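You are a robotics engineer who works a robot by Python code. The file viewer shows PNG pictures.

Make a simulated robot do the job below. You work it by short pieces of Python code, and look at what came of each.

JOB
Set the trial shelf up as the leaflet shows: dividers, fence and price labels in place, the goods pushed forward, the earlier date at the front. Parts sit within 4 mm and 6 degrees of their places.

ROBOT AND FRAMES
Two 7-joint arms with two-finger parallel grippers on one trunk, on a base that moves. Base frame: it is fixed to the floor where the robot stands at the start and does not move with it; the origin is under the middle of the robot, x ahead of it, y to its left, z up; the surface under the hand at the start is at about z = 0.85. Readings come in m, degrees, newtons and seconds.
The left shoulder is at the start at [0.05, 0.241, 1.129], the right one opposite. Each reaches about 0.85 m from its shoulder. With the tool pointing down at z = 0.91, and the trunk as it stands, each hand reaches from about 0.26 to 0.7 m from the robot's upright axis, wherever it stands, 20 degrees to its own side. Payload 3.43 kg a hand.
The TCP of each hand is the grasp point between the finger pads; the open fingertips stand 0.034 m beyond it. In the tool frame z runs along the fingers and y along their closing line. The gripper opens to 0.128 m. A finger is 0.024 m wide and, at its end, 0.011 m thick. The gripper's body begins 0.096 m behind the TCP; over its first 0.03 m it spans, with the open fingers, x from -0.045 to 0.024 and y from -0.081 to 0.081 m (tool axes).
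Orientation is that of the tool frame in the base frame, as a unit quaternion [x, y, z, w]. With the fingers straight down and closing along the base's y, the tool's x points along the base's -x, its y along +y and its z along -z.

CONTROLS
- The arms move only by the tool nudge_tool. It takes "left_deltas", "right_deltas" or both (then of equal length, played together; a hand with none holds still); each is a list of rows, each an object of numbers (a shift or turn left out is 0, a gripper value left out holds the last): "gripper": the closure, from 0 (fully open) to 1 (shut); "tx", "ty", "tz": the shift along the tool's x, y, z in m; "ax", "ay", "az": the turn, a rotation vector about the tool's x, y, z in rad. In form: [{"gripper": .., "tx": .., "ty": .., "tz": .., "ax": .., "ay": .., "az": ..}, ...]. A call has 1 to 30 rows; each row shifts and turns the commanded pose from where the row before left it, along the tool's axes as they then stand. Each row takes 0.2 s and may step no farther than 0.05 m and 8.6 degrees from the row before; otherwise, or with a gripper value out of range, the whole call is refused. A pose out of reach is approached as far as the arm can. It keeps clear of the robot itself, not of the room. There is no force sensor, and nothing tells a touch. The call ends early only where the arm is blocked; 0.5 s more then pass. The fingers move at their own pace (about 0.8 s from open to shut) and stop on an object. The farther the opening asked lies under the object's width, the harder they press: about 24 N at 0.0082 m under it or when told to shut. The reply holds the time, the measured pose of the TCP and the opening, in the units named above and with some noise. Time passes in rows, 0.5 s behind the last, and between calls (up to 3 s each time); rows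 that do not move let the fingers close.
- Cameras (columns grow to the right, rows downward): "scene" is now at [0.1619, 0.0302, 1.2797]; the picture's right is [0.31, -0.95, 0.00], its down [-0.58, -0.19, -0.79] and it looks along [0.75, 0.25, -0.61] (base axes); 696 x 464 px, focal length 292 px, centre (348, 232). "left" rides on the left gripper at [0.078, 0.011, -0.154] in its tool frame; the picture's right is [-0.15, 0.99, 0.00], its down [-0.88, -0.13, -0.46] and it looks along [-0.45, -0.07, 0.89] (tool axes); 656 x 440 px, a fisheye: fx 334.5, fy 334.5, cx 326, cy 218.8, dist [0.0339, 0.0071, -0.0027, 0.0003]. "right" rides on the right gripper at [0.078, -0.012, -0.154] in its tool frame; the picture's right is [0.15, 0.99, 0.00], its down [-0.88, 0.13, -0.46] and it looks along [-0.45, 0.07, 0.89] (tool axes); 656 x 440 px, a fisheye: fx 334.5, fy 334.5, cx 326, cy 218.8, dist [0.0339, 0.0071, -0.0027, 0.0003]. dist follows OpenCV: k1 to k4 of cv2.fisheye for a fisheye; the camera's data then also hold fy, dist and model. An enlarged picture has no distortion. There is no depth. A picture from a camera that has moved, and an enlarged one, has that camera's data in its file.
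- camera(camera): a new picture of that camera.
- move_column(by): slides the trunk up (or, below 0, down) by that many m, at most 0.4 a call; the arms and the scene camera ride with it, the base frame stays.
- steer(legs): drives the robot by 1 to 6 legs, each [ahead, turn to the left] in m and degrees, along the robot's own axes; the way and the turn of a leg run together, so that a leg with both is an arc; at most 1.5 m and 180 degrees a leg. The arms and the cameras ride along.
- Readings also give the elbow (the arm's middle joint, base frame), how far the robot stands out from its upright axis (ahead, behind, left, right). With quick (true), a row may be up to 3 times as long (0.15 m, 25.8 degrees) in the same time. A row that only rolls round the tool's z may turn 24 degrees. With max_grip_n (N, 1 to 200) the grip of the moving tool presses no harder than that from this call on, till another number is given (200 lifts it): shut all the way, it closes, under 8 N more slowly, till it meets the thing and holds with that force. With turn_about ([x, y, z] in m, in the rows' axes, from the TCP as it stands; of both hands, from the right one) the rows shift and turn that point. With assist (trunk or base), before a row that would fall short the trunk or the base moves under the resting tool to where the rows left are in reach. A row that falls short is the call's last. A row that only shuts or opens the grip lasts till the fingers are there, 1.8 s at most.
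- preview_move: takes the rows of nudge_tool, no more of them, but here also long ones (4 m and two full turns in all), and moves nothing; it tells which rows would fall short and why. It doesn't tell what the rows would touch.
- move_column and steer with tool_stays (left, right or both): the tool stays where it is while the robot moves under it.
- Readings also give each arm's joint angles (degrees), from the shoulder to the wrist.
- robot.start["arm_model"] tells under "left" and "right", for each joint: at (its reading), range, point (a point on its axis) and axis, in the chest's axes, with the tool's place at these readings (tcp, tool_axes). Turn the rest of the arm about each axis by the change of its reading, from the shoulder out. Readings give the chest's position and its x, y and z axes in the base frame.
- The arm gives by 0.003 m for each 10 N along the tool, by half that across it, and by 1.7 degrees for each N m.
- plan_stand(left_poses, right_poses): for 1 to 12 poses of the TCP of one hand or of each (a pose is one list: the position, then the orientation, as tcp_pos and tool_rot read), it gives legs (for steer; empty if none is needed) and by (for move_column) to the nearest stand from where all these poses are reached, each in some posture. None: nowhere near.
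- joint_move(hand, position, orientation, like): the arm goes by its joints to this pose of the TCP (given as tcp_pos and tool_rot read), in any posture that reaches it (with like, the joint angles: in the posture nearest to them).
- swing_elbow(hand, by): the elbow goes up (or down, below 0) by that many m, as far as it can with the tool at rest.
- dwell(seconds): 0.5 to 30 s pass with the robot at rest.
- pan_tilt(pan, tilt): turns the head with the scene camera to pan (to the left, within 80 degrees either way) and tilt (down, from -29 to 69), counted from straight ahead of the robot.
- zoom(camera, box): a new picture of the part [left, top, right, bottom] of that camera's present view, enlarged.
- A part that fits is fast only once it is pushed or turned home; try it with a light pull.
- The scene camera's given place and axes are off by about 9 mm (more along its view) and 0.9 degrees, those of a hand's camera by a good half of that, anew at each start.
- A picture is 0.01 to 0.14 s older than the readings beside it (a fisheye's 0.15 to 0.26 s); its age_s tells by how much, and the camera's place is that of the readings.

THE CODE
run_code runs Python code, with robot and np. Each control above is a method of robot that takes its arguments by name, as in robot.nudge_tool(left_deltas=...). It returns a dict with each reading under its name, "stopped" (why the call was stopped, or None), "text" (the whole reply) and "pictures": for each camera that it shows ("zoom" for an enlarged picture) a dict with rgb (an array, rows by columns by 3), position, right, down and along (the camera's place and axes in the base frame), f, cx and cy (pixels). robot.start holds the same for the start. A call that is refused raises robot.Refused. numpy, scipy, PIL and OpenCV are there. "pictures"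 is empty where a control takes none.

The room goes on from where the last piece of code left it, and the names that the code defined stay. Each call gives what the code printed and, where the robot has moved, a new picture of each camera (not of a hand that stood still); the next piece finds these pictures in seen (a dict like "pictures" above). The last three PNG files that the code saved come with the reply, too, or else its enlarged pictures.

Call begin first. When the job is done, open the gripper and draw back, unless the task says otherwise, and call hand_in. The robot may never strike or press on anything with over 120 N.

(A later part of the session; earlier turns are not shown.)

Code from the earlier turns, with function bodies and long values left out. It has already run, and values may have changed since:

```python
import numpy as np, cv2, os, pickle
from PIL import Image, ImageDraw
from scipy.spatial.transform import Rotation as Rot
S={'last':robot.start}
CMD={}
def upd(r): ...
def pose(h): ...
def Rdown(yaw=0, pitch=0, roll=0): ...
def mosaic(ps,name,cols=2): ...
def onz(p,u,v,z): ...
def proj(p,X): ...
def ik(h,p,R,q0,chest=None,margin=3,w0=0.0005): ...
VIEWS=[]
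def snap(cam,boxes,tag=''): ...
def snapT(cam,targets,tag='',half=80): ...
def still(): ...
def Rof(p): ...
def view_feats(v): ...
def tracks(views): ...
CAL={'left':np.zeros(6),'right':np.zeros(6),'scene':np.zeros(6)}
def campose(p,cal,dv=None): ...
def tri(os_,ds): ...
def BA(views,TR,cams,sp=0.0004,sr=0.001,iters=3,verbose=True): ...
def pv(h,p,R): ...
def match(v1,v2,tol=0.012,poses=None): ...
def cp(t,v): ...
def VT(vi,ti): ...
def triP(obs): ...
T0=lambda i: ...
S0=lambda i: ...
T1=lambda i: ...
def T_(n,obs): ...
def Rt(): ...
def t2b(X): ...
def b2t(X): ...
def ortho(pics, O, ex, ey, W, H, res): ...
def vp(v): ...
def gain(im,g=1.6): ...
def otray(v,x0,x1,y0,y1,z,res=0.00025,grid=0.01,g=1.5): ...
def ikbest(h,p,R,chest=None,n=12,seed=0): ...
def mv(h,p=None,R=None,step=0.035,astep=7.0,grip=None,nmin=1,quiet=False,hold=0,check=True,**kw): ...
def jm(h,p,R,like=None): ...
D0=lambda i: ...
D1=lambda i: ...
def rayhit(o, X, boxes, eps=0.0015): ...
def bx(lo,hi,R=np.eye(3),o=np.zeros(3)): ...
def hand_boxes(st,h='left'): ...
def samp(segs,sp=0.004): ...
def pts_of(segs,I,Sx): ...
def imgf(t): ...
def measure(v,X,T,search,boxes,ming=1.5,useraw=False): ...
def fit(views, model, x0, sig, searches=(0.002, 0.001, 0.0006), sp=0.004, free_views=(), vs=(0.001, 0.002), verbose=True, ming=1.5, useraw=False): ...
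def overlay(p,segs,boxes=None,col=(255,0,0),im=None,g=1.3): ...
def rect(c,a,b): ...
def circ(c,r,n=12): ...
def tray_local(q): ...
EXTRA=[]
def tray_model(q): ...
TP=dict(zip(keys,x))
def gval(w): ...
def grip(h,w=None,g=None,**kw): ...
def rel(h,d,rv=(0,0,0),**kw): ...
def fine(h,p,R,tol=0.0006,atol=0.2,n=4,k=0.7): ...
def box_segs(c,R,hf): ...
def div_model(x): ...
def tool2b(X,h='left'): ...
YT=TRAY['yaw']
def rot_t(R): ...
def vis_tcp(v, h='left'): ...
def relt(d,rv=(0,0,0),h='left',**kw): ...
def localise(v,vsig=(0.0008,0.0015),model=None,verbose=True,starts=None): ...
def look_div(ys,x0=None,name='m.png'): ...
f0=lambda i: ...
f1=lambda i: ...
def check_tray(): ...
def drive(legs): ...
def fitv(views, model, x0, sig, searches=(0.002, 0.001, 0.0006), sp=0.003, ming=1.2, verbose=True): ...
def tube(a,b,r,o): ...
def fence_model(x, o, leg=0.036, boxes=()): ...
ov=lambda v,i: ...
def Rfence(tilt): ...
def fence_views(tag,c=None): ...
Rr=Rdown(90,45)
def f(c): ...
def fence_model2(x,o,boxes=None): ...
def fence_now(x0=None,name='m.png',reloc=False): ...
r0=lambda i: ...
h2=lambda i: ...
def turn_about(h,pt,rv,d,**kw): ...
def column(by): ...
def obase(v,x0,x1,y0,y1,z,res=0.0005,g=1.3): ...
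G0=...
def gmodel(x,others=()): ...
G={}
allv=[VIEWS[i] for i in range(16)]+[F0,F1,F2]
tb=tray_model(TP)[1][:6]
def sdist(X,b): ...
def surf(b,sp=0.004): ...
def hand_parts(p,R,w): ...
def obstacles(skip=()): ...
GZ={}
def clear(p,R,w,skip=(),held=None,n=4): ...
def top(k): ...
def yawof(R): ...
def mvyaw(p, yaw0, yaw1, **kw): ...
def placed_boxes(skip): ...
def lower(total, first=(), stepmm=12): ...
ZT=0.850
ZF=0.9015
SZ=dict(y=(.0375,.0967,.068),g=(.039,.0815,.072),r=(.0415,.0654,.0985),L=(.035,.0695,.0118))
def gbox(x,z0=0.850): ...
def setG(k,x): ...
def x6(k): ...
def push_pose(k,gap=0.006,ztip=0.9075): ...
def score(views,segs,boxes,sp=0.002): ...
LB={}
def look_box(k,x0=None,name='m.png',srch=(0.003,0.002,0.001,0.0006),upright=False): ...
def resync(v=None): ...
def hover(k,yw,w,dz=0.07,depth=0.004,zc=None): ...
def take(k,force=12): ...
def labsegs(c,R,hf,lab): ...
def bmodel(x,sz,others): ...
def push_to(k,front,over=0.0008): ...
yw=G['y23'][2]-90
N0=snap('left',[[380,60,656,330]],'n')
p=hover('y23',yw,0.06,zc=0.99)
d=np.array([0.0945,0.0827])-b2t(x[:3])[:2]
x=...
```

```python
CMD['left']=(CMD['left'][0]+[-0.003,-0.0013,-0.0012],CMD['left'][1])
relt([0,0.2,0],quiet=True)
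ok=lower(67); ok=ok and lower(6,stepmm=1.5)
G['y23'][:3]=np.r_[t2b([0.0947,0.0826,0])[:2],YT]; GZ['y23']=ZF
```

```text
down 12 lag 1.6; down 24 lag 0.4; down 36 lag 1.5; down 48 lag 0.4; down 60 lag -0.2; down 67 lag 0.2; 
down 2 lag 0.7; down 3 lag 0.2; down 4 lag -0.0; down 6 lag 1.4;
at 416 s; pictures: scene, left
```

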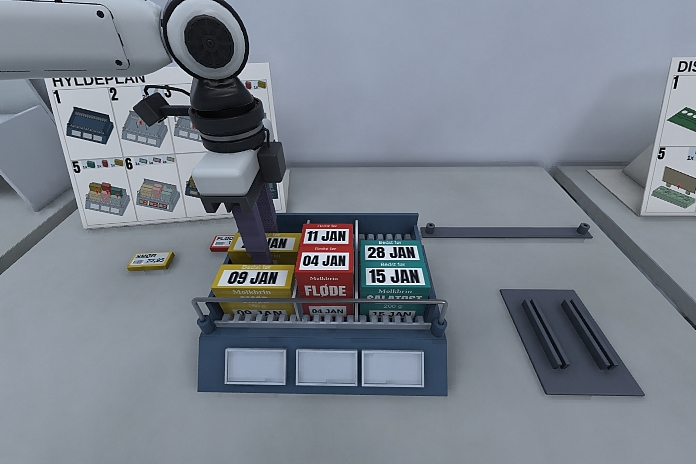

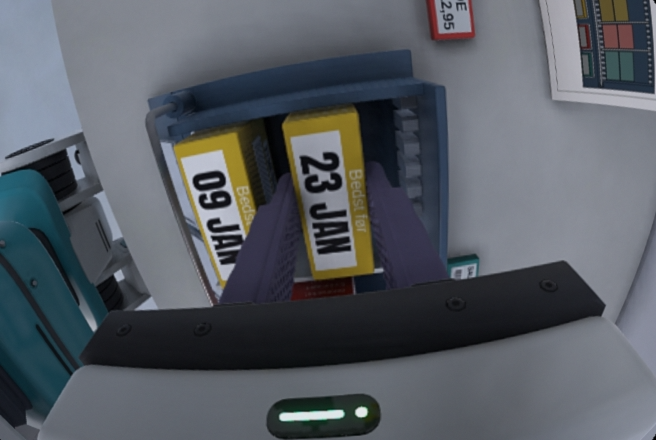

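```python
relt([0,0,0.7],quiet=True)
grip('left',0.044)
relt([0,0,64],step=0.012)
grip('left',g=0.0)
pp=push_pose('y23',gap=0.005)
mv('left',np.r_[pp[:2],CMD['left'][0][2]],hold=2); still()
x=look_box('y23',x6('y23'),upright=True,name='a.png'); setG('y23',x)
pp=push_pose('y23',gap=0.005); print(clear(pp,CMD['left'][1],0.128,n=6))
dd=(vis_tcp(LB['v'])[0]+pose('left')[0])/2-CMD['left'][0]
CMD['left']=(CMD['left'][0]+0.6*dd,CMD['left'][1])
if abs(b2t(x[:3])[0]-0.0947)<0.003:
    mv('left',np.r_[pp[:2],1.03])
    ok=lower((1.03-pp[2])*1000)
    if ok: x=push_to('y23',0.016+0.0384,over=0.0015)
```

```text
width 0.044 None
left at [0.5011 0.3586 1.0368] err mm [1.3 1.4 1.3] deg [-0.25  0.07 -0.41] w 0.044 q [119.5, 34.5, -103.7, 95.0, 114.3, -91.5, -29.0]
width 0.1279 None
left at [0.461  0.3549 1.0367] err mm [1.2 0.7 1.2] deg [-0.16 -0.01 -0.41] w 0.1279 q [122.2, 37.5, -103.7, 104.4, 115.9, -90.2, -23.0]
loc left score 311 n 447 med 0.06 [ 0.76 -1.81 -0.32] [ 0.044  0.064 -0.022]
loc scene score 512 n 706 med 0.06 [-0.24  0.09 -0.25] [-0.003 -0.047 -0.022]
y23 score 380 centre [ 95.7646  82.5608 935.4072] rot [-0.0871  0.2543 -0.4128] front x 77.2 bottom z 900.9
   tcp vis - cmd (mm) [ 1.7589 -0.9062  0.7289]
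[(4.2, 'fing-1', 'bar'), (5.4, 'fing+1', 'y23'), (5.4, 'tip+1', 'y23'), (6.0, 'tip+1', 'plat'), (6.0, 'tip-1', 'plat'), (10.7, 'tip+1', 'bt')]
left at [0.462  0.355  1.0296] err mm [ 1.1  0.7 -0.4] deg [-0.08  0.08 -0.41] w 0.1279 q [121.5, 37.6, -103.9, 104.8, 115.4, -89.6, -22.9]
down 12 lag 0.9; down 24 lag 1.5; down 36 lag 0.4; down 48 lag 0.6; down 60 lag 0.0; down 72 lag -1.6; down 84 lag 1.0; down 89 lag -0.2; 
left at [0.4371 0.3537 0.9416] err mm [1.2 1.  0.1] deg [-0.16 -0.01 -0.41] w 0.128 q [115.4, 39.6, -109.9, 115.5, 106.4, -79.1, -16.1]
left at [0.4339 0.3532 0.9436] err mm [2.  0.8 2.1] deg [-0.16 -0.01 -0.41] w 0.128 q [115.6, 39.9, -109.7, 116.2, 106.4, -79.1, -15.5]
loc left score 184 n 280 med 0.07 [-0.56 -1.22 -1.06] [-0.016 -0.136  0.02 ]
loc scene score 448 n 597 med 0.05 [ 0.56 -0.01 -0.07] [ 0.007  0.077 -0.004]
y23 score 159 centre [ 72.6725  82.7038 935.5667] rot [-0.028   0.0631 -0.1733] front x 54.1 bottom z 901.0
   tcp vis - cmd (mm) [-1.0617 -0.3903 -0.7499]
at 434 s; pictures: scene, left, a.png, m.png
```

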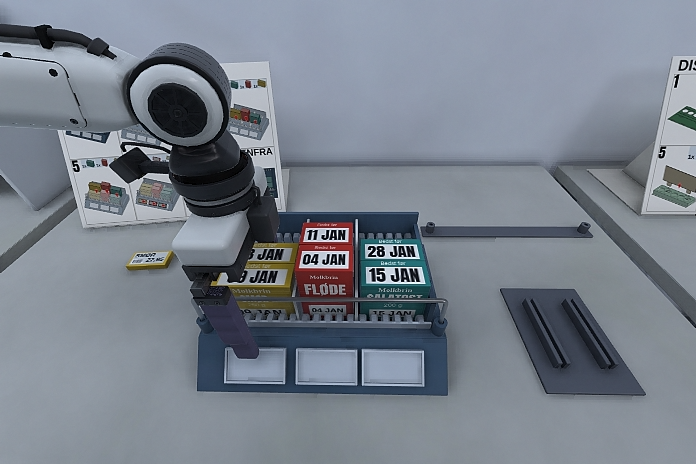

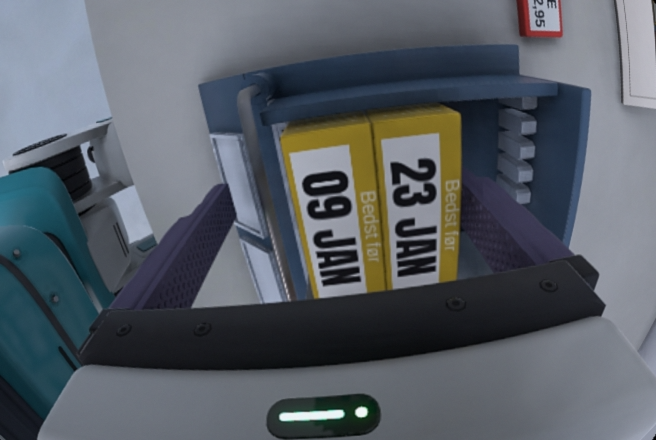

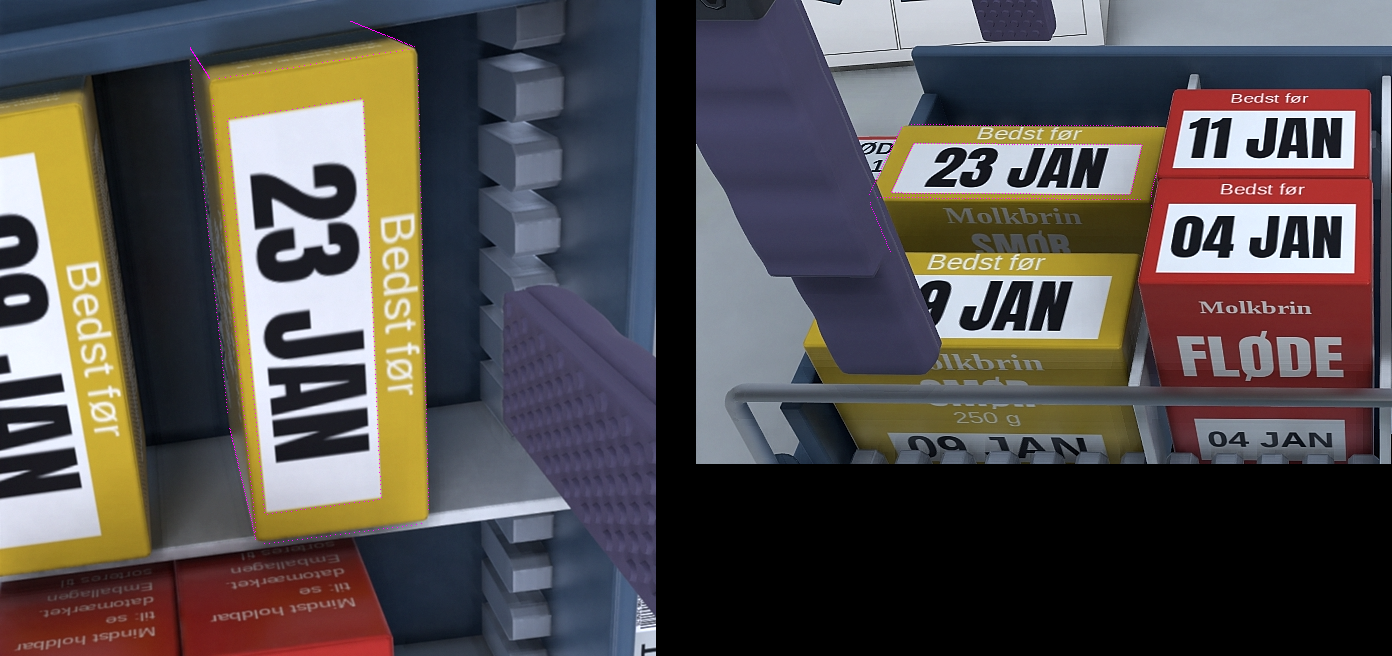

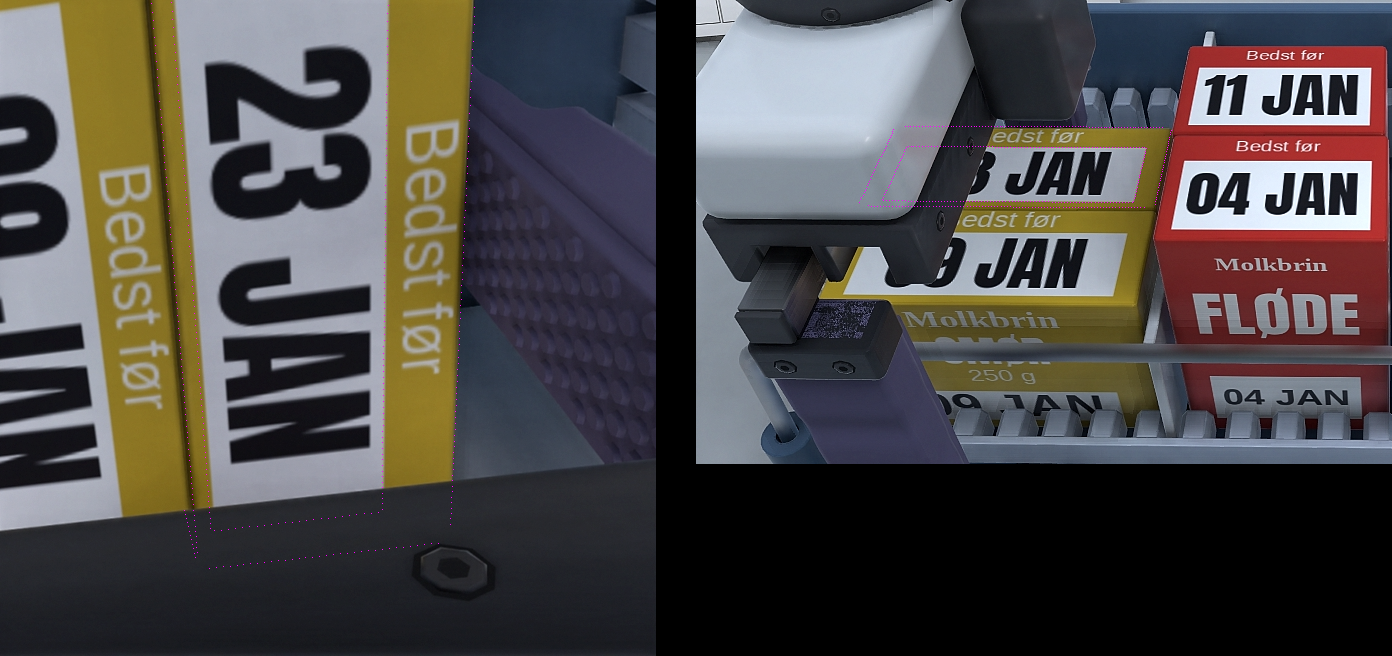

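```python
relt([3,0,0],quiet=True)
relt([0,0,125],step=0.02)
def lab_segs(c,R,s):
    # s: depth, width, thickness, white half depth, white half width
    hf=np.array(s[:3])/2
    return box_segs(c,R,hf)+rect(c+R@np.array([0,0,hf[2]]),R@np.array([s[3],0,0]),R@np.array([0,s[4],0])),[(c,R,hf-0.0002)]
g0b=[gbox(np.r_[G0[k][:3],SZ[k[0]]]) for k in G0 if k[0]!='L']+tb
for k in('Ly','Lr','Lg'):
    def m(x):
        R=Rot.from_euler('z',x[2],degrees=True).as_matrix(); s,b=lab_segs(np.array([x[0],x[1],x[3]-x[6]/2]),R,x[4:9]); return s,b+g0b
    x=fit(allv,m,np.r_[G[k][:3],0.862,.0345,.0695,.011,.0138,.031],[.001,.001,1,.001,.002,.002,.002,.002,.002],searches=(0.0015,0.001,0.0007,0.0005),sp=0.003,verbose=False)
    print(k,x[:3],x[3:]*1000); G[k][:3]=x[:3]
    if k=='Ly': xl=x; sl,bl=m(x)
def frame_frame(y):
    Rm=(Rt()*Rot.from_euler('y',-45,degrees=True)).as_matrix(); return t2b([TP['fx'],y,TP['fz']]),Rm
def crop(q,X,segs,boxes,half=0.05,out=650):
    u,w=proj(q,X)[0]; hh=half*q['f']/np.linalg.norm(X-q['position']); sc=out/2/hh
    q2=dict(q); q2.update(f=q['f']*sc,cx=(q['cx']-u+hh)*sc,cy=(q['cy']-w+hh)*sc)
    M=np.array([[sc,0,-(u-hh)*sc+(sc-1)/2],[0,sc,-(w-hh)*sc+(sc-1)/2]]); q2['rgb']=cv2.warpAffine(q['rgb'],M,(out,out),flags=cv2.INTER_CUBIC)
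    return overlay(q2,segs,boxes,col=(255,0,255))
def besttile(v,X):
    c=[(min(u,t['rgb'].shape[1]-u,w,t['rgb'].shape[0]-w),i) for i,t in enumerate(v['tiles']) for u,w in proj(cp(t,v),X)]
    return cp(v['tiles'][max(c)[1]],v)
Xl=np.r_[xl[:2],0.857]
c,Rm=frame_frame(-0.09)
fs=rect(c,Rm[:,0]*.0187,Rm[:,1]*.0357)+rect(c-Rm[:,2]*.004,Rm[:,0]*.0187,Rm[:,1]*.0357)
mosaic([crop(besttile(VIEWS[2],Xl),Xl,sl,bl),crop(besttile(VIEWS[6],Xl),Xl,sl,bl),crop(besttile(VIEWS[13],c),c,fs,None),crop(besttile(VIEWS[11],c),c,fs,None)],'m.png')
```

```text
left at [0.4391 0.3535 1.0671] err mm [-0.8  0.6  0.6] deg [-0.25  0.07 -0.48] w 0.1279 q [126.1, 38.0, -101.7, 105.8, 120.1, -93.2, -21.2]
Ly [0.548  0.6109 8.0878] [862.1326  33.7113  69.6375   9.614   12.5116  30.0349]
Lr [0.6041 0.481  4.5874] [863.1401  35.3131  69.0646   9.5422  13.124   30.1822]
Lg [0.6326 0.1992 4.3765] [862.5945  32.7408  69.3932  13.0556  13.4511  29.9372]
at 436 s; pictures: scene, left, m.png
```

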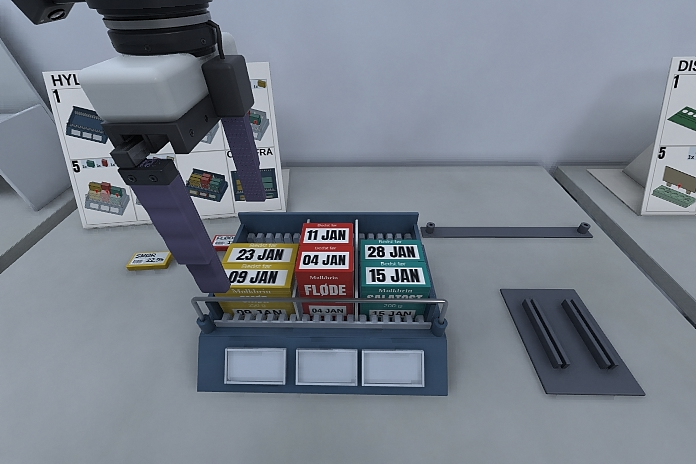

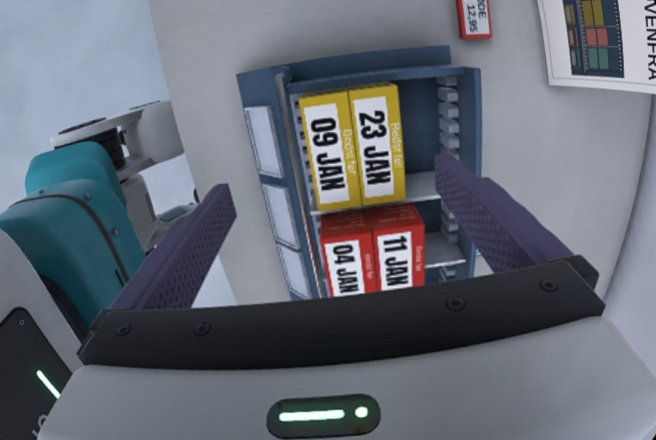

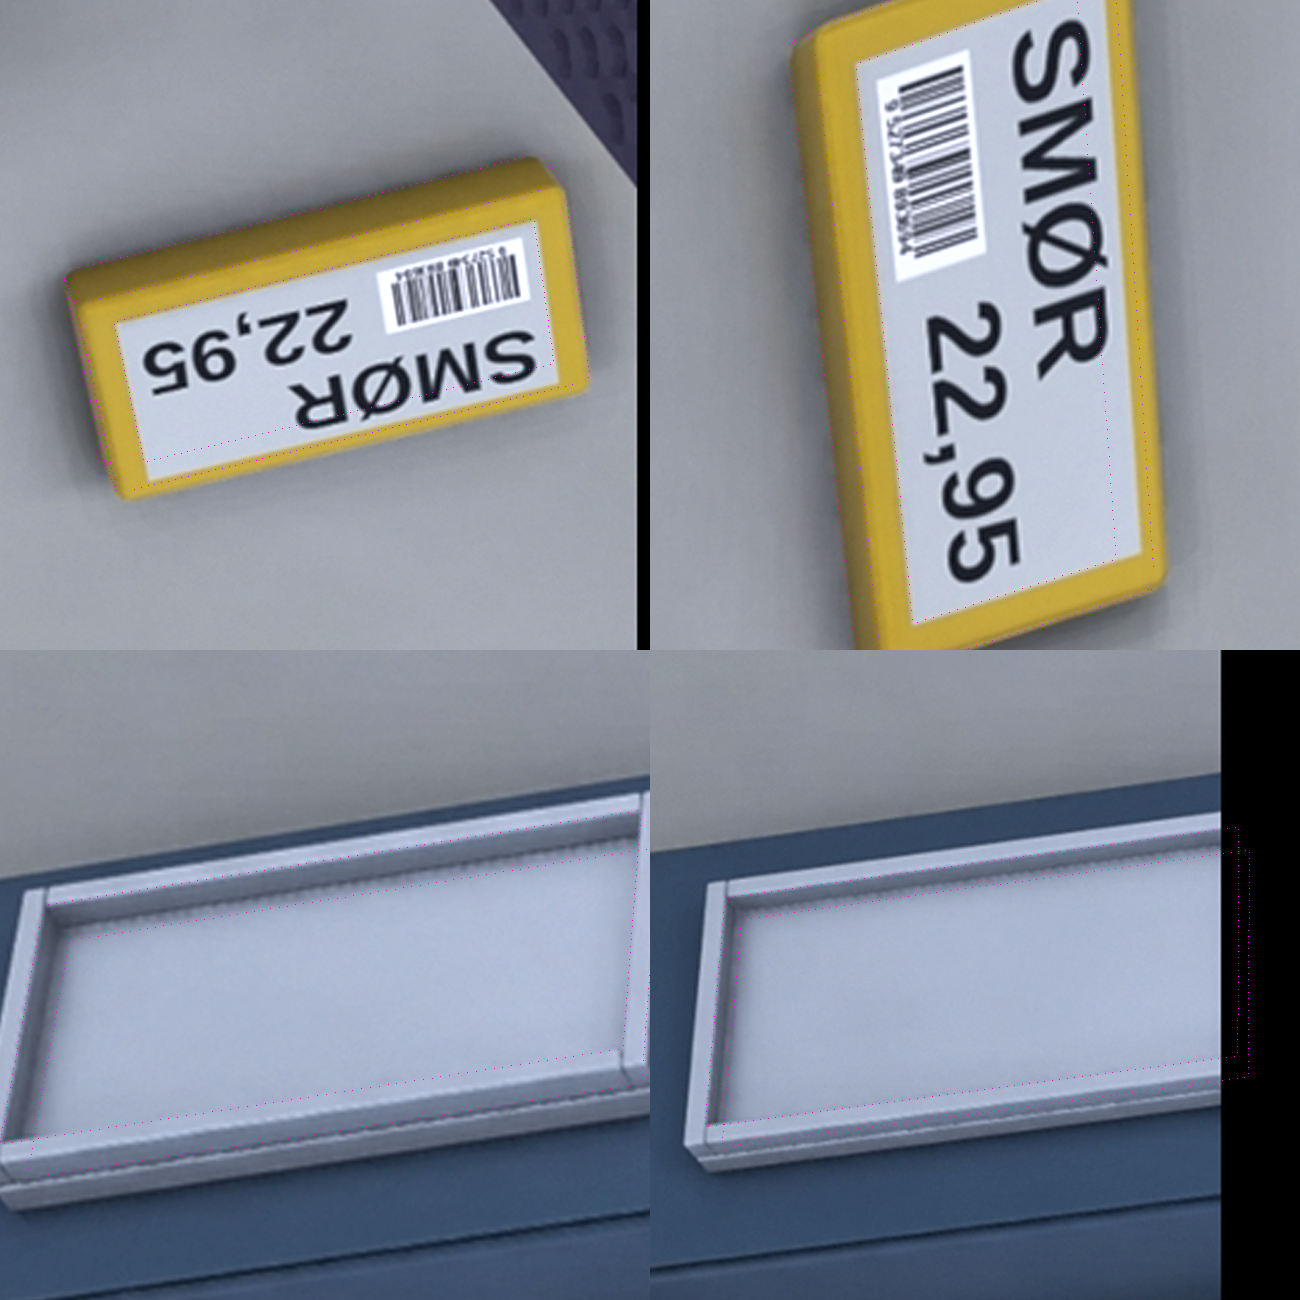

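```python
LS=np.array([.0353,.0693,.0108,.0142,.0301])
LZ={}
for k in('Ly','Lr','Lg'):
    def m(x):
        R=Rot.from_euler('z',x[2],degrees=True).as_matrix(); s,b=lab_segs(np.array([x[0],x[1],x[3]-x[6]/2]),R,x[4:9]); return s,b+g0b
    best=None
    for dx in (0,0.001,0.002,-0.001):
        x=fit(allv,m,np.r_[G[k][:3]+[dx,0,0],0.862,LS],[.001,.001,1,.0005,.0001,.0001,.0003,.0001,.0001],searches=(0.001,0.0007,0.0005),sp=0.003,verbose=False)
        sc=score(allv,*m(x),sp=0.003)
        if best is None or sc>best[0]: best=(sc,x)
    x=best[1]; print(k,round(best[0]),x[:3],x[3:]*1000); G[k][:3]=x[:3]; LZ[k]=x[3]
    if k=='Ly': xl=x; sl,bl=m(x)
Xl=np.r_[xl[:2],0.857]
mosaic([crop(besttile(VIEWS[2],Xl),Xl,sl,bl),crop(besttile(VIEWS[6],Xl),Xl,sl,bl)],'m.png')
FY=dict(Ly=.0825,Lr=-.0075,Lg=-.09)
R45=Rfence(45); z45=R45.apply([0,0,1])
for bxy in((-0.2,0.2),(-0.15,0.2),(-0.15,0.1),(-0.2,0.05)):
    print(bxy)
    for k in FY:
        c,Rm=frame_frame(FY[k]); p=c-z45*(0.002+0.034)
        q,e1,e2=ik('left',p,R45,np.array([110,50,-105,110,80,-80,-30.]),chest=(np.r_[bxy,1.128],np.eye(3))); print('  ',k,q.round(0),round(e1,1))
print(clear(p,R45,0.036,n=5))
for k in FY:
    p=np.r_[G[k][:2],0.862-0.007+0.034]; R=Rdown(G[k][2]-90)
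    print(k,clear(p,R,0.055,skip=[k]),ik('left',p,R,np.array([110,30,-105,70,105,-85,-40.]))[:2])
```

```text
Ly 1006 [0.5487 0.611  8.0972] [862.3875  35.3103  69.5351   9.706   13.2567  30.0306]
Lr 656 [0.6043 0.4811 4.6113] [862.9321  35.3011  69.1723   9.7073  13.324   30.1659]
Lg 391 [0.6317 0.199  4.3781] [861.902   35.156   69.3885  11.9448  14.4468  30.0634]
(-0.2, 0.2)
   Ly [  94.   39. -106.  119.   40.  -76.    5.] 0.0
   Lr [  94.   21. -105.  109.   44.  -81.   10.] 0.0
   Lg [  95.    6. -105.   96.   48.  -81.   12.] 0.0
(-0.15, 0.2)
   Ly [  94.   41. -106.  129.   38.  -83.   10.] 0.0
   Lr [  94.   22. -105.  119.   43.  -88.   17.] 0.0
   Lg [  95.    6. -104.  105.   47.  -88.   19.] 0.0
(-0.15, 0.1)
   Ly [  96.   62. -109.  133.   36.  -71.   -2.] 0.0
   Lr [  94.   43. -106.  129.   38.  -81.    9.] 0.0
   Lg [  94.   25. -105.  120.   42.  -86.   15.] 0.0
(-0.2, 0.05)
   Ly [  97.   66. -109.  122.   41.  -60.  -13.] 0.0
   Lr [  95.   50. -107.  121.   40.  -70.   -2.] 0.0
   Lg [  94.   34. -105.  115.   41.  -77.    5.] 0.0
[(8.7, 'tip+1', 'plat'), (9.9, 'tip-1', 'table'), (21.2, 'tip+1', 'ft'), (31.5, 'fing-1', 'table'), (34.1, 'tip+1', 'g15')]
Ly [(5.0, 'tip+1', 'table'), (5.0, 'tip-1', 'table'), (44.0, 'fing+1', 'table'), (44.0, 'fing-1', 'table')] (array([ 104.9991,   58.6591, -112.4224,   82.0412,   99.0664,  -81.7226,  -60.923 ]), np.float64(0.00019193728118034858))
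Lr [(5.0, 'tip+1', 'table'), (5.0, 'tip-1', 'table'), (17.8, 'body', 'back'), (25.4, 'body', 'leaflet')] (array([ 101.234 ,   38.4027, -109.6597,   73.1871,  102.2015,  -80.6384,  -53.3451]), np.float64(6.957258493282934e-05))
Lg [(5.0, 'tip+1', 'table'), (5.0, 'tip-1', 'table'), (8.3, 'fing-1', 'back'), (8.3, 'fing-1', 'plat')] (array([  94.9104,   -7.4534, -105.3069,   36.1732,  105.7949,  -84.6626,  -43.6157]), np.float64(0.0010510158918952731))
at 436 s; pictures: m.png
```

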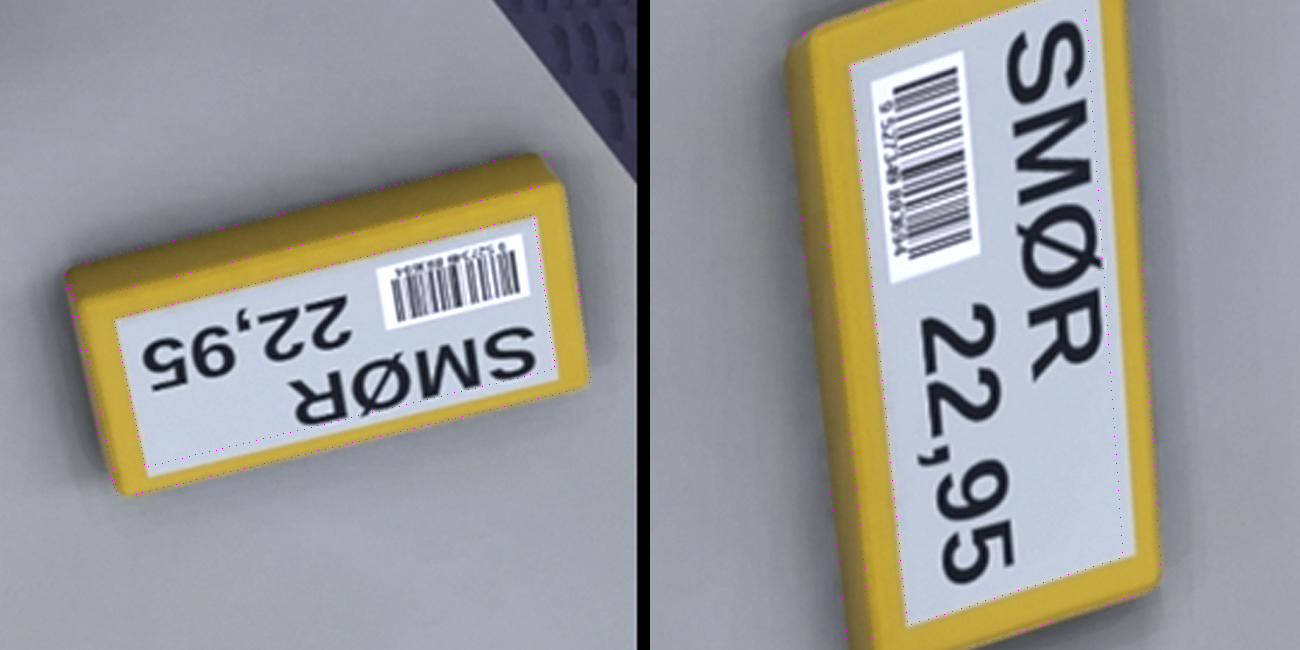

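```python
def rbox_sil(c,R,hf,r,o,ref):
    s=[]; cr,Rr_=ref
    for ax in range(3):
        i,j=[a for a in range(3) if a!=ax]
        for a in(-1,1):
            for b in(-1,1):
                v=np.zeros(3);v[i]=a*(hf[i]-r);v[j]=b*(hf[j]-r);e=np.zeros(3);e[ax]=hf[ax]-r
                def nrm(c,R):
                    d=R.T@(c-o)+v; d[ax]=0; n=np.zeros(3);n[i]=-d[j];n[j]=d[i]; return n/np.linalg.norm(n)
                n0=nrm(cr,Rr_); n=nrm(c,R)
                for sg in(1,-1):
                    if sg*n0[i]*a>0 and sg*n0[j]*b>0: s.append((c+R@(v+sg*n*r-e),c+R@(v+sg*n*r+e)))
    return s
def lmodel(x,o,x0,d,others):
    c=np.array(x[:3]);R=Rot.from_euler('xyz',x[3:6]).as_matrix();hf=np.array(d[:3])/2
    s=rbox_sil(c,R,hf,d[3],o,(np.array(x0[:3]),Rot.from_euler('xyz',x0[3:6]).as_matrix()))
    w=rect(c+R@np.array([(d[4]+d[5])/2,0,hf[2]]),R@np.array([(d[5]-d[4])/2,0,0]),R@np.array([0,d[6],0]))
    return s+w+w,[(c,R,hf-0.0012)]+others
LD=np.array([.036,.070,.012,.002,-.0138,.0143,.030])
for k in('Ly','Lr','Lg'):
    x0=np.r_[G[k][:2]+[0.0005*(k!='Lg'),0],0.856,0,0,np.radians(G[k][2])]
    x=fitv(allv,lambda x,o:lmodel(x[:6],o,x0,x[6:],g0b),np.r_[x0,LD],[.001,.001,.001,1e-4,1e-4,.01,.001,.001,.001,.0005,.001,.001,.001],searches=(0.001,0.0007,0.0005),sp=0.003,verbose=False)
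    print(k,x[:3],np.degrees(x[5]),x[6:]*1000,'top',x[2]+x[8]/2,'bottom',x[2]-x[8]/2); G[k][:3]=np.r_[x[:2],np.degrees(x[5])]; LZ[k]=x[2]+x[8]/2
    if k=='Ly': xl=x; xl0=x0
ims=[]
for vi in (2,6):
    q=besttile(VIEWS[vi],Xl); ims.append(crop(q,Xl,*lmodel(xl[:6],q['position'],xl0,xl[6:],[])))
mosaic(ims,'m.png')
```

```text
Ly [0.5488 0.6109 0.8573] 8.078644014116417 [ 35.7243  69.7547  12.6031   2.5032 -13.9802  14.2706  30.1213] top 0.8636309562113017 bottom 0.8510278336319396
Lr [0.6044 0.4812 0.8579] 4.584120712043593 [ 35.4149  69.1383  12.3235   2.0579 -13.9682  14.2669  30.111 ] top 0.864063497432549 bottom 0.8517399815901852
Lg [0.6317 0.1988 0.8557] 4.392723084521944 [ 36.307   69.7844  13.3001   2.2565 -13.815   14.5171  30.2102] top 0.8623620512850814 bottom 0.8490619447287073
at 436 s; pictures: m.png
```

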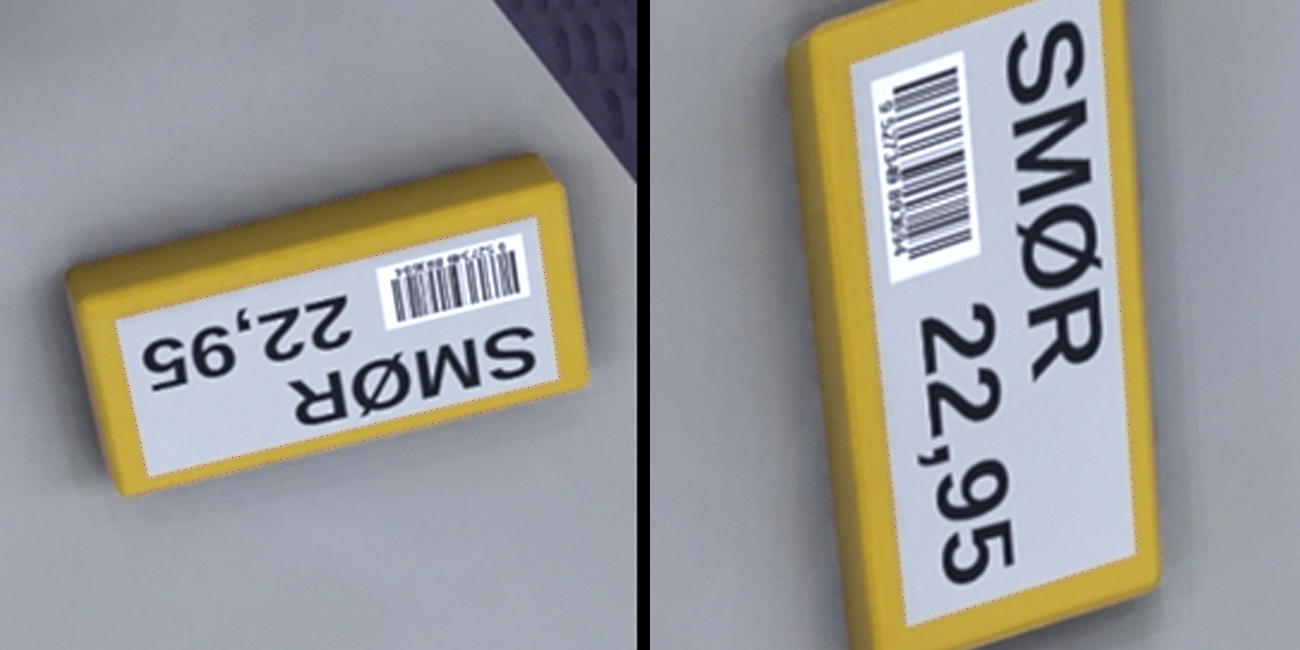

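```python
LD=np.array([.036,.070,.012,.002,-.0141,.0141,.0301])
def fit_label(views,x0,sig,others=(),starts=((0,0),(1.5,0),(-1.5,0),(0,1.5),(0,-1.5)),srch=(0.002,0.0012,0.0007,0.0005)):
    best=None; R0=Rot.from_euler('xyz',x0[3:6])
    for d in starts:
        xs=np.array(x0); xs[:3]+=R0.apply([d[0]/1000,d[1]/1000,0])
        m=lambda x,o:lmodel(x,o,x0,LD,list(others))
        x=fitv(views,m,xs,sig,searches=srch,sp=0.002,verbose=False)
        sc=sum(score([v],*m(x,cp(v['raw'],v)['position'])) for v in views)
        if best is None or sc>best[0]: best=(sc,x)
    return best[1],best[0]
def label_down(k,w=0.052):
    R=Rdown(G[k][2]-90); p=np.r_[G[k][:2],0.890]
    mv('left',p+[0,0,0.03],R,step=0.02,hold=3); still()
    v=snapT('left',[np.r_[G[k][:2],0.86]],'lh',half=70)
    x0=np.r_[G[k][:2],0.857,0,0,np.radians(G[k][2])]
    x,sc=fit_label([v],x0,[.002,.002,.002,1e-3,1e-3,.01])
    pt=pose('left')[0]
    print('score',sc,'seen-known',(x-x0)[:3]*1000,np.degrees(x[5]-x0[5]),'label in tool',pose('left')[1].inv().apply(x[:3]-pt)*1000)
    q=cp(v['tiles'][0],v); Image.fromarray(overlay(q,*lmodel(x,q['position'],x0,LD,[]),col=(255,0,255))).save('m.png')
    return x,pt
mv('left',[0.50,0.56,1.04],Rdown(G['Ly'][2]-90),grip=gval(0.052))
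mv('left',np.r_[G['Ly'][:2],0.97]); 
x,pt=label_down('Ly')
```

```text
left at [0.5005 0.5591 1.04  ] err mm [ 0.5 -0.9  0. ] deg [-0.02  0.32 -0.21] w 0.0829 q [122.5, 59.2, -107.3, 92.4, 106.8, -100.4, -50.2]
left at [0.55   0.6119 0.9719] err mm [1.2 1.  1.9] deg [-0.24 -0.1  -0.38] w 0.0522 q [112.8, 57.8, -110.2, 79.5, 102.1, -91.4, -62.8]
left at [0.5514 0.612  0.9198] err mm [ 2.6  1.1 -0.2] deg [-0.06 -0.25 -0.38] w 0.0522 q [107.2, 58.6, -110.6, 81.3, 99.7, -85.4, -61.8]
score 262.86500934450874 seen-known [1.0476 1.6488 0.4903] -0.09660238251144661 label in tool [ 0.9839 -1.5656 62.5022]
at 441 s; pictures: scene, left, m.png
```

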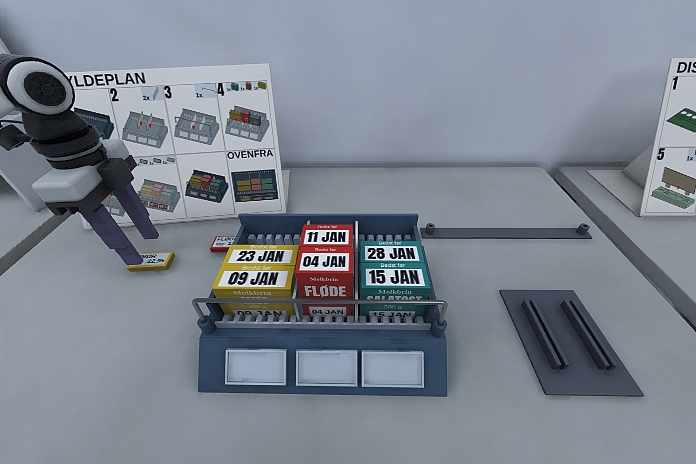

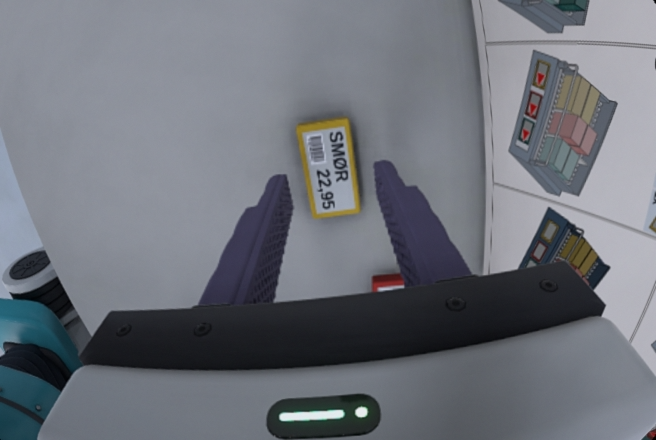

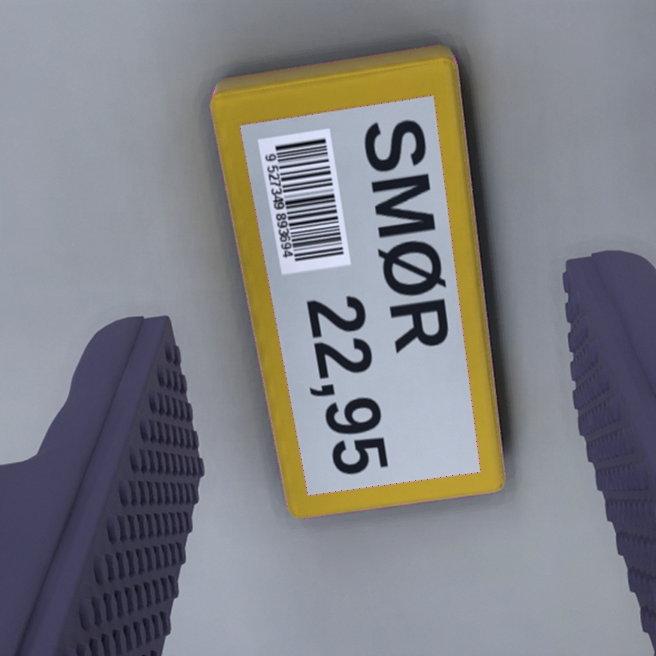

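```python
LH={}
def label_inhand(name='m.png',c0=None,R0=None,scene=True):
    p,R=pose('left')
    c0=np.array([0,0,0.0332]) if c0 is None else c0; R0=Rdown(-90).inv() if R0 is None else R0
    x0=np.r_[p+R.apply(c0),(R*R0).as_euler('xyz')]
    v=snapT('left',[x0[:3]],'li',half=65)
    x,sc=fit_label([v],x0,[.002,.002,.002,.02,.02,.02])
    LH.update(c=R.inv().apply(x[:3]-p),R=R.inv()*Rot.from_euler('xyz',x[3:6]))
    o,Rc=campose(v['raw'],CAL['left']); LH['cc']=Rc.T@(x[:3]-o); LH['Rc']=Rot.from_matrix(Rc).inv()*Rot.from_euler('xyz',x[3:6])
    print('score %.0f in tool'%sc,LH['c']*1000,'rot',np.degrees((LH['R']*Rdown(-90)).as_rotvec()),'sd',fitv.sd[:3]*1000,np.degrees(fitv.sd[3:]))
    q=cp(v['tiles'][0],v); Image.fromarray(overlay(q,*lmodel(x,q['position'],x0,LD,[]),col=(255,0,255))).save(name)
def label_grab(x,pt):
    R=CMD['left'][1]; t=R.inv().apply(x[:3]-pt)-[0,0,0.0332]
    rel('left',R.apply([t[0],t[1],t[2]-0.012]),step=0.008,quiet=True)
    rel('left',R.apply([0,0,0.012]),step=0.004,hold=1)
    grip('left',g=1.0,max_grip_n=15)
    rel('left',[0,0,0.012],step=0.004,quiet=True)
    rel('left',[0,0,0.04],step=0.015,hold=2); still()
    label_inhand()
label_grab(x,pt)
```

```text
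left at [0.5479 0.6117 0.8931] err mm [0.5 0.1 2.4] deg [-0.06 -0.25 -0.38] w 0.0522 q [106.9, 58.6, -114.5, 81.9, 100.2, -81.2, -61.8]
width 0.0352 None
left at [0.5492 0.6108 0.9437] err mm [ 1.8 -0.8  1. ] deg [-0.06 -0.25 -0.38] w 0.0351 q [111.1, 58.3, -111.4, 80.8, 101.4, -88.3, -62.2]
score 220 in tool [-0.2174 -0.84   34.1426] rot [-0.0928  0.0052  0.0663] sd [0.0306 0.0649 0.151 ] [0.1446 0.3364 0.0428]
at 447 s; pictures: scene, left, m.png
```

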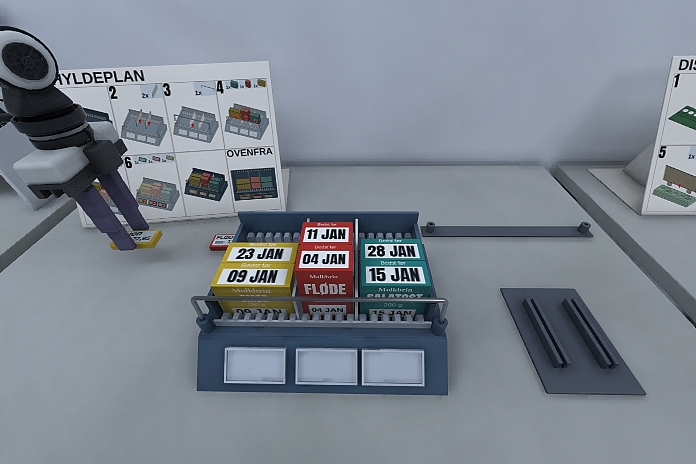

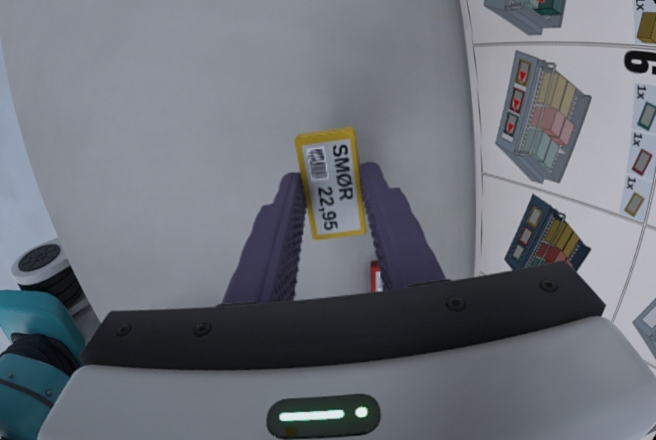

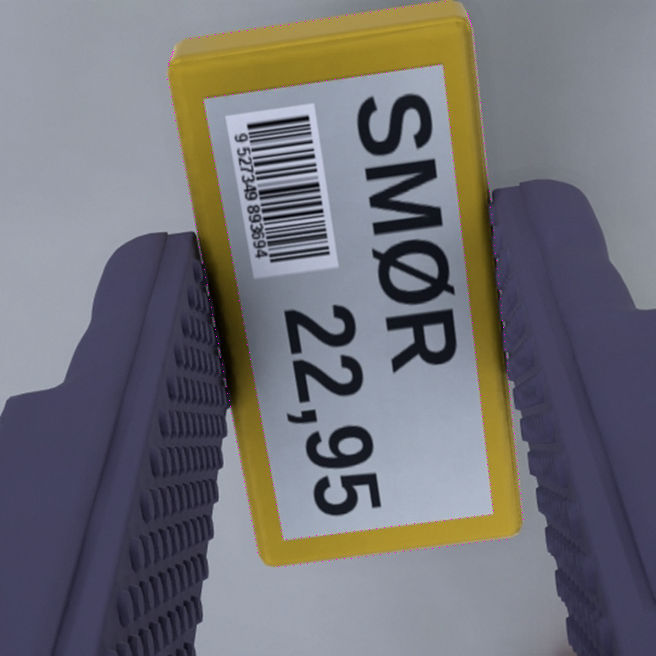

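```python
def label_pose(k,h,ds=0,dy=0):
    # TCP pose that puts the held label h above its seat
    c,Rm=frame_frame(FY[k]); Rl=Rot.from_matrix(Rm); R=Rl*LH['R'].inv()
    return c+Rm@np.array([ds,dy,0.003+h])-R.apply(LH['c']),R
mv('left',[0.50,0.50,1.07],Rdown(YT-90),step=0.025)
drive([[-0.22,0]])
p,R=label_pose('Ly',0.10); print(p)
mv('left',p+[0,0,0.02],R,step=0.025)
p,R=label_pose('Ly',0.025)
mv('left',p,R,step=0.015,hold=2)
for pr in ([0.30,0.0,1.0],[0.28,-0.02,1.02]):
    s=pv('right',pr,Rr); print(s)
    if 'every row' in s: mv('right',pr,Rr,hold=2); break
upd(robot.pan_tilt(pan=10,tilt=42)); still()
```

```text
left at [0.5019 0.4986 1.0703] err mm [ 1.9 -1.4  0.3] deg [-0.32 -0.01  0.  ] w 0.0351 q [124.4, 51.7, -105.2, 92.5, 111.6, -101.1, -46.4]
None time_s: 451.3 [-0.1718, 0.1999, 0.2] [-0.168, 0.2004, 1.1279]
[0.27   0.3423 0.9784]
left at [0.2715 0.3421 0.9984] err mm [ 1.5 -0.2  0. ] deg [-0.43  0.25 -0.2 ] w 0.0351 q [120.5, 38.6, -109.7, 138.6, 61.3, -82.4, 17.0]
left at [0.3235 0.3425 0.9254] err mm [ 0.6 -3.1  0.1] deg [-0.28  0.05 -0.14] w 0.0351 q [109.2, 36.3, -117.8, 129.0, 45.7, -75.6, 17.4]
every row is in reach
right at [0.3018 0.0002 0.9985] err mm [ 1.8  0.2 -1.5] deg [0.23 0.09 0.21] w 0.1278 q [72.7, 60.5, -59.9, 94.9, 120.7, -80.7, -56.7]
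at 460 s; pictures: scene, right, left
```

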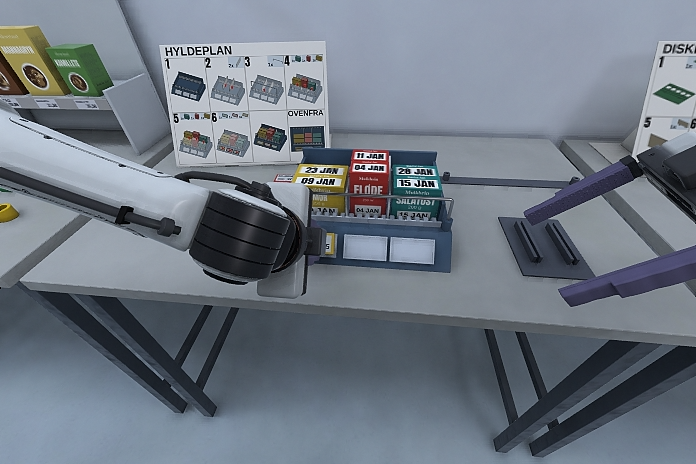

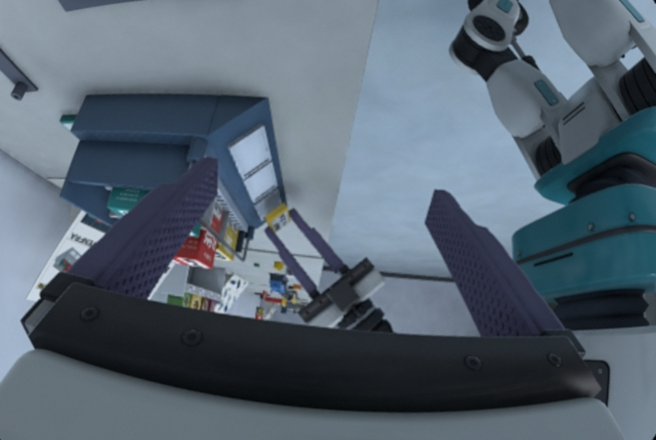

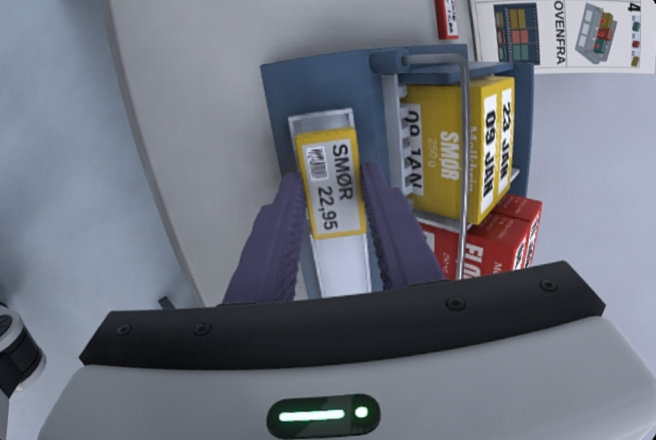

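```python
SEATED=[]
def seat_box(k):
    c,Rm=frame_frame(FY[k]); return (c+Rm[:,2]*0.003,Rm,LD[:3]/2)
def look_label(k,held=True,name='m.png',cams=('left','right','scene')):
    c,Rm=frame_frame(FY[k]); p,R=pose('left')
    x0=np.r_[p+R.apply(LH['c']),(R*LH['R']).as_euler('xyz')] if held else np.r_[c+Rm[:,2]*0.003,Rot.from_matrix(Rm).as_euler('xyz')]
    ey=Rm[:,1]; mid=(c+x0[:3])/2; vw=[]
    if 'left' in cams: vw.append(snapT('left',[mid+ey*0.005,c+ey*0.065,c+ey*0.03+Rm[:,0]*0.05,c-ey*0.08],'ll',half=68))
    if 'right' in cams: vw.append(snapT('right',[mid,t2b([-0.03,-0.12,0.89])],'lr',half=55))
    if 'scene' in cams: vw.append(snapT('scene',[mid,t2b([-0.02,-0.11,0.9]),t2b([-0.02,0.11,0.9])],'ls',half=40))
    vw=[v for v in vw if v['tiles']]
    lh=[b for n_,b in hand_parts(p,R,S['last']['left_grip_width']).items()]
    n=len(EXTRA); oth=placed_boxes(None)+[seat_box(j) for j in SEATED if j!=k]
    for v in vw:
        ex=oth+[(x0[:3],Rot.from_euler('xyz',x0[3:]).as_matrix(),LD[:3]/2+0.001)]+([] if v['cam']=='left' else lh)
        EXTRA.extend(ex)
        if v['cam']=='right': v['dv']=LH.get('rdv',np.zeros(6)).copy()
        localise(v,vsig=(0.001,0.0015) if v['cam']!='right' else (0.002,0.003)); del EXTRA[n:]
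        if v['cam']=='right': LH['rdv']=v['dv']
    if held and vw[0]['cam']=='left':
        o,Rc=campose(vw[0]['raw'],CAL['left'],vw[0]['dv']); x0=np.r_[o+Rc@LH['cc'],(Rot.from_matrix(Rc)*LH['Rc']).as_euler('xyz')]
        print('by hand camera  s,y,n',(Rm.T@(x0[:3]-c)*1000-[0,0,3]).round(2),'rot',np.degrees((Rot.from_matrix(Rm).inv()*Rot.from_euler('xyz',x0[3:])).as_rotvec()).round(2))
    occ=oth+[b for n_,b in hand_parts(p,R,S['last']['left_grip_width']).items() if n_!='cam' and n_ not in('body','wrist')]
    x,sc=fit_label(vw,x0,[.001,.001,.001,.01,.01,.01],occ,starts=((0,0),) if held else ((0,0),(1,0),(-1,0),(0,1),(0,-1)),srch=(0.001,0.0007,0.0005))
    off=Rm.T@(x[:3]-c)*1000-[0,0,3]; rot=np.degrees((Rot.from_matrix(Rm).inv()*Rot.from_euler('xyz',x[3:])).as_rotvec())
    print('all cameras %.0f s,y,n'%sc,off.round(2),'rot',rot.round(2))
    ims=[]
    for v in vw:
        q=cp(v['tiles'][0],v); s,b=lmodel(x,q['position'],x0,LD,[])
        ims.append(crop(q,mid,s+rect(c,Rm[:,0]*.0187,Rm[:,1]*.0357),b,half=0.042))
    mosaic(ims,name)
    return off,rot
off,rot=look_label('Ly')
```

```text
loc left score 86 n 146 med 0.06 [ 0.79 -0.23  0.51] [-0.01  -0.004 -0.013]
loc right score 342 n 488 med 0.07 [ 1.8  -0.13  1.11] [ 0.051 -0.052  0.104]
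loc scene score 271 n 384 med 0.07 [-0.65 -1.15 -0.61] [ 0.104 -0.066  0.063]
by hand camera  s,y,n [ 2.52 -3.8  24.07] rot [-0.13  0.11  0.09]
all cameras 476 s,y,n [ 2.56 -3.44 24.46] rot [-0.07  0.35  0.13]
at 460 s; pictures: m.png
```

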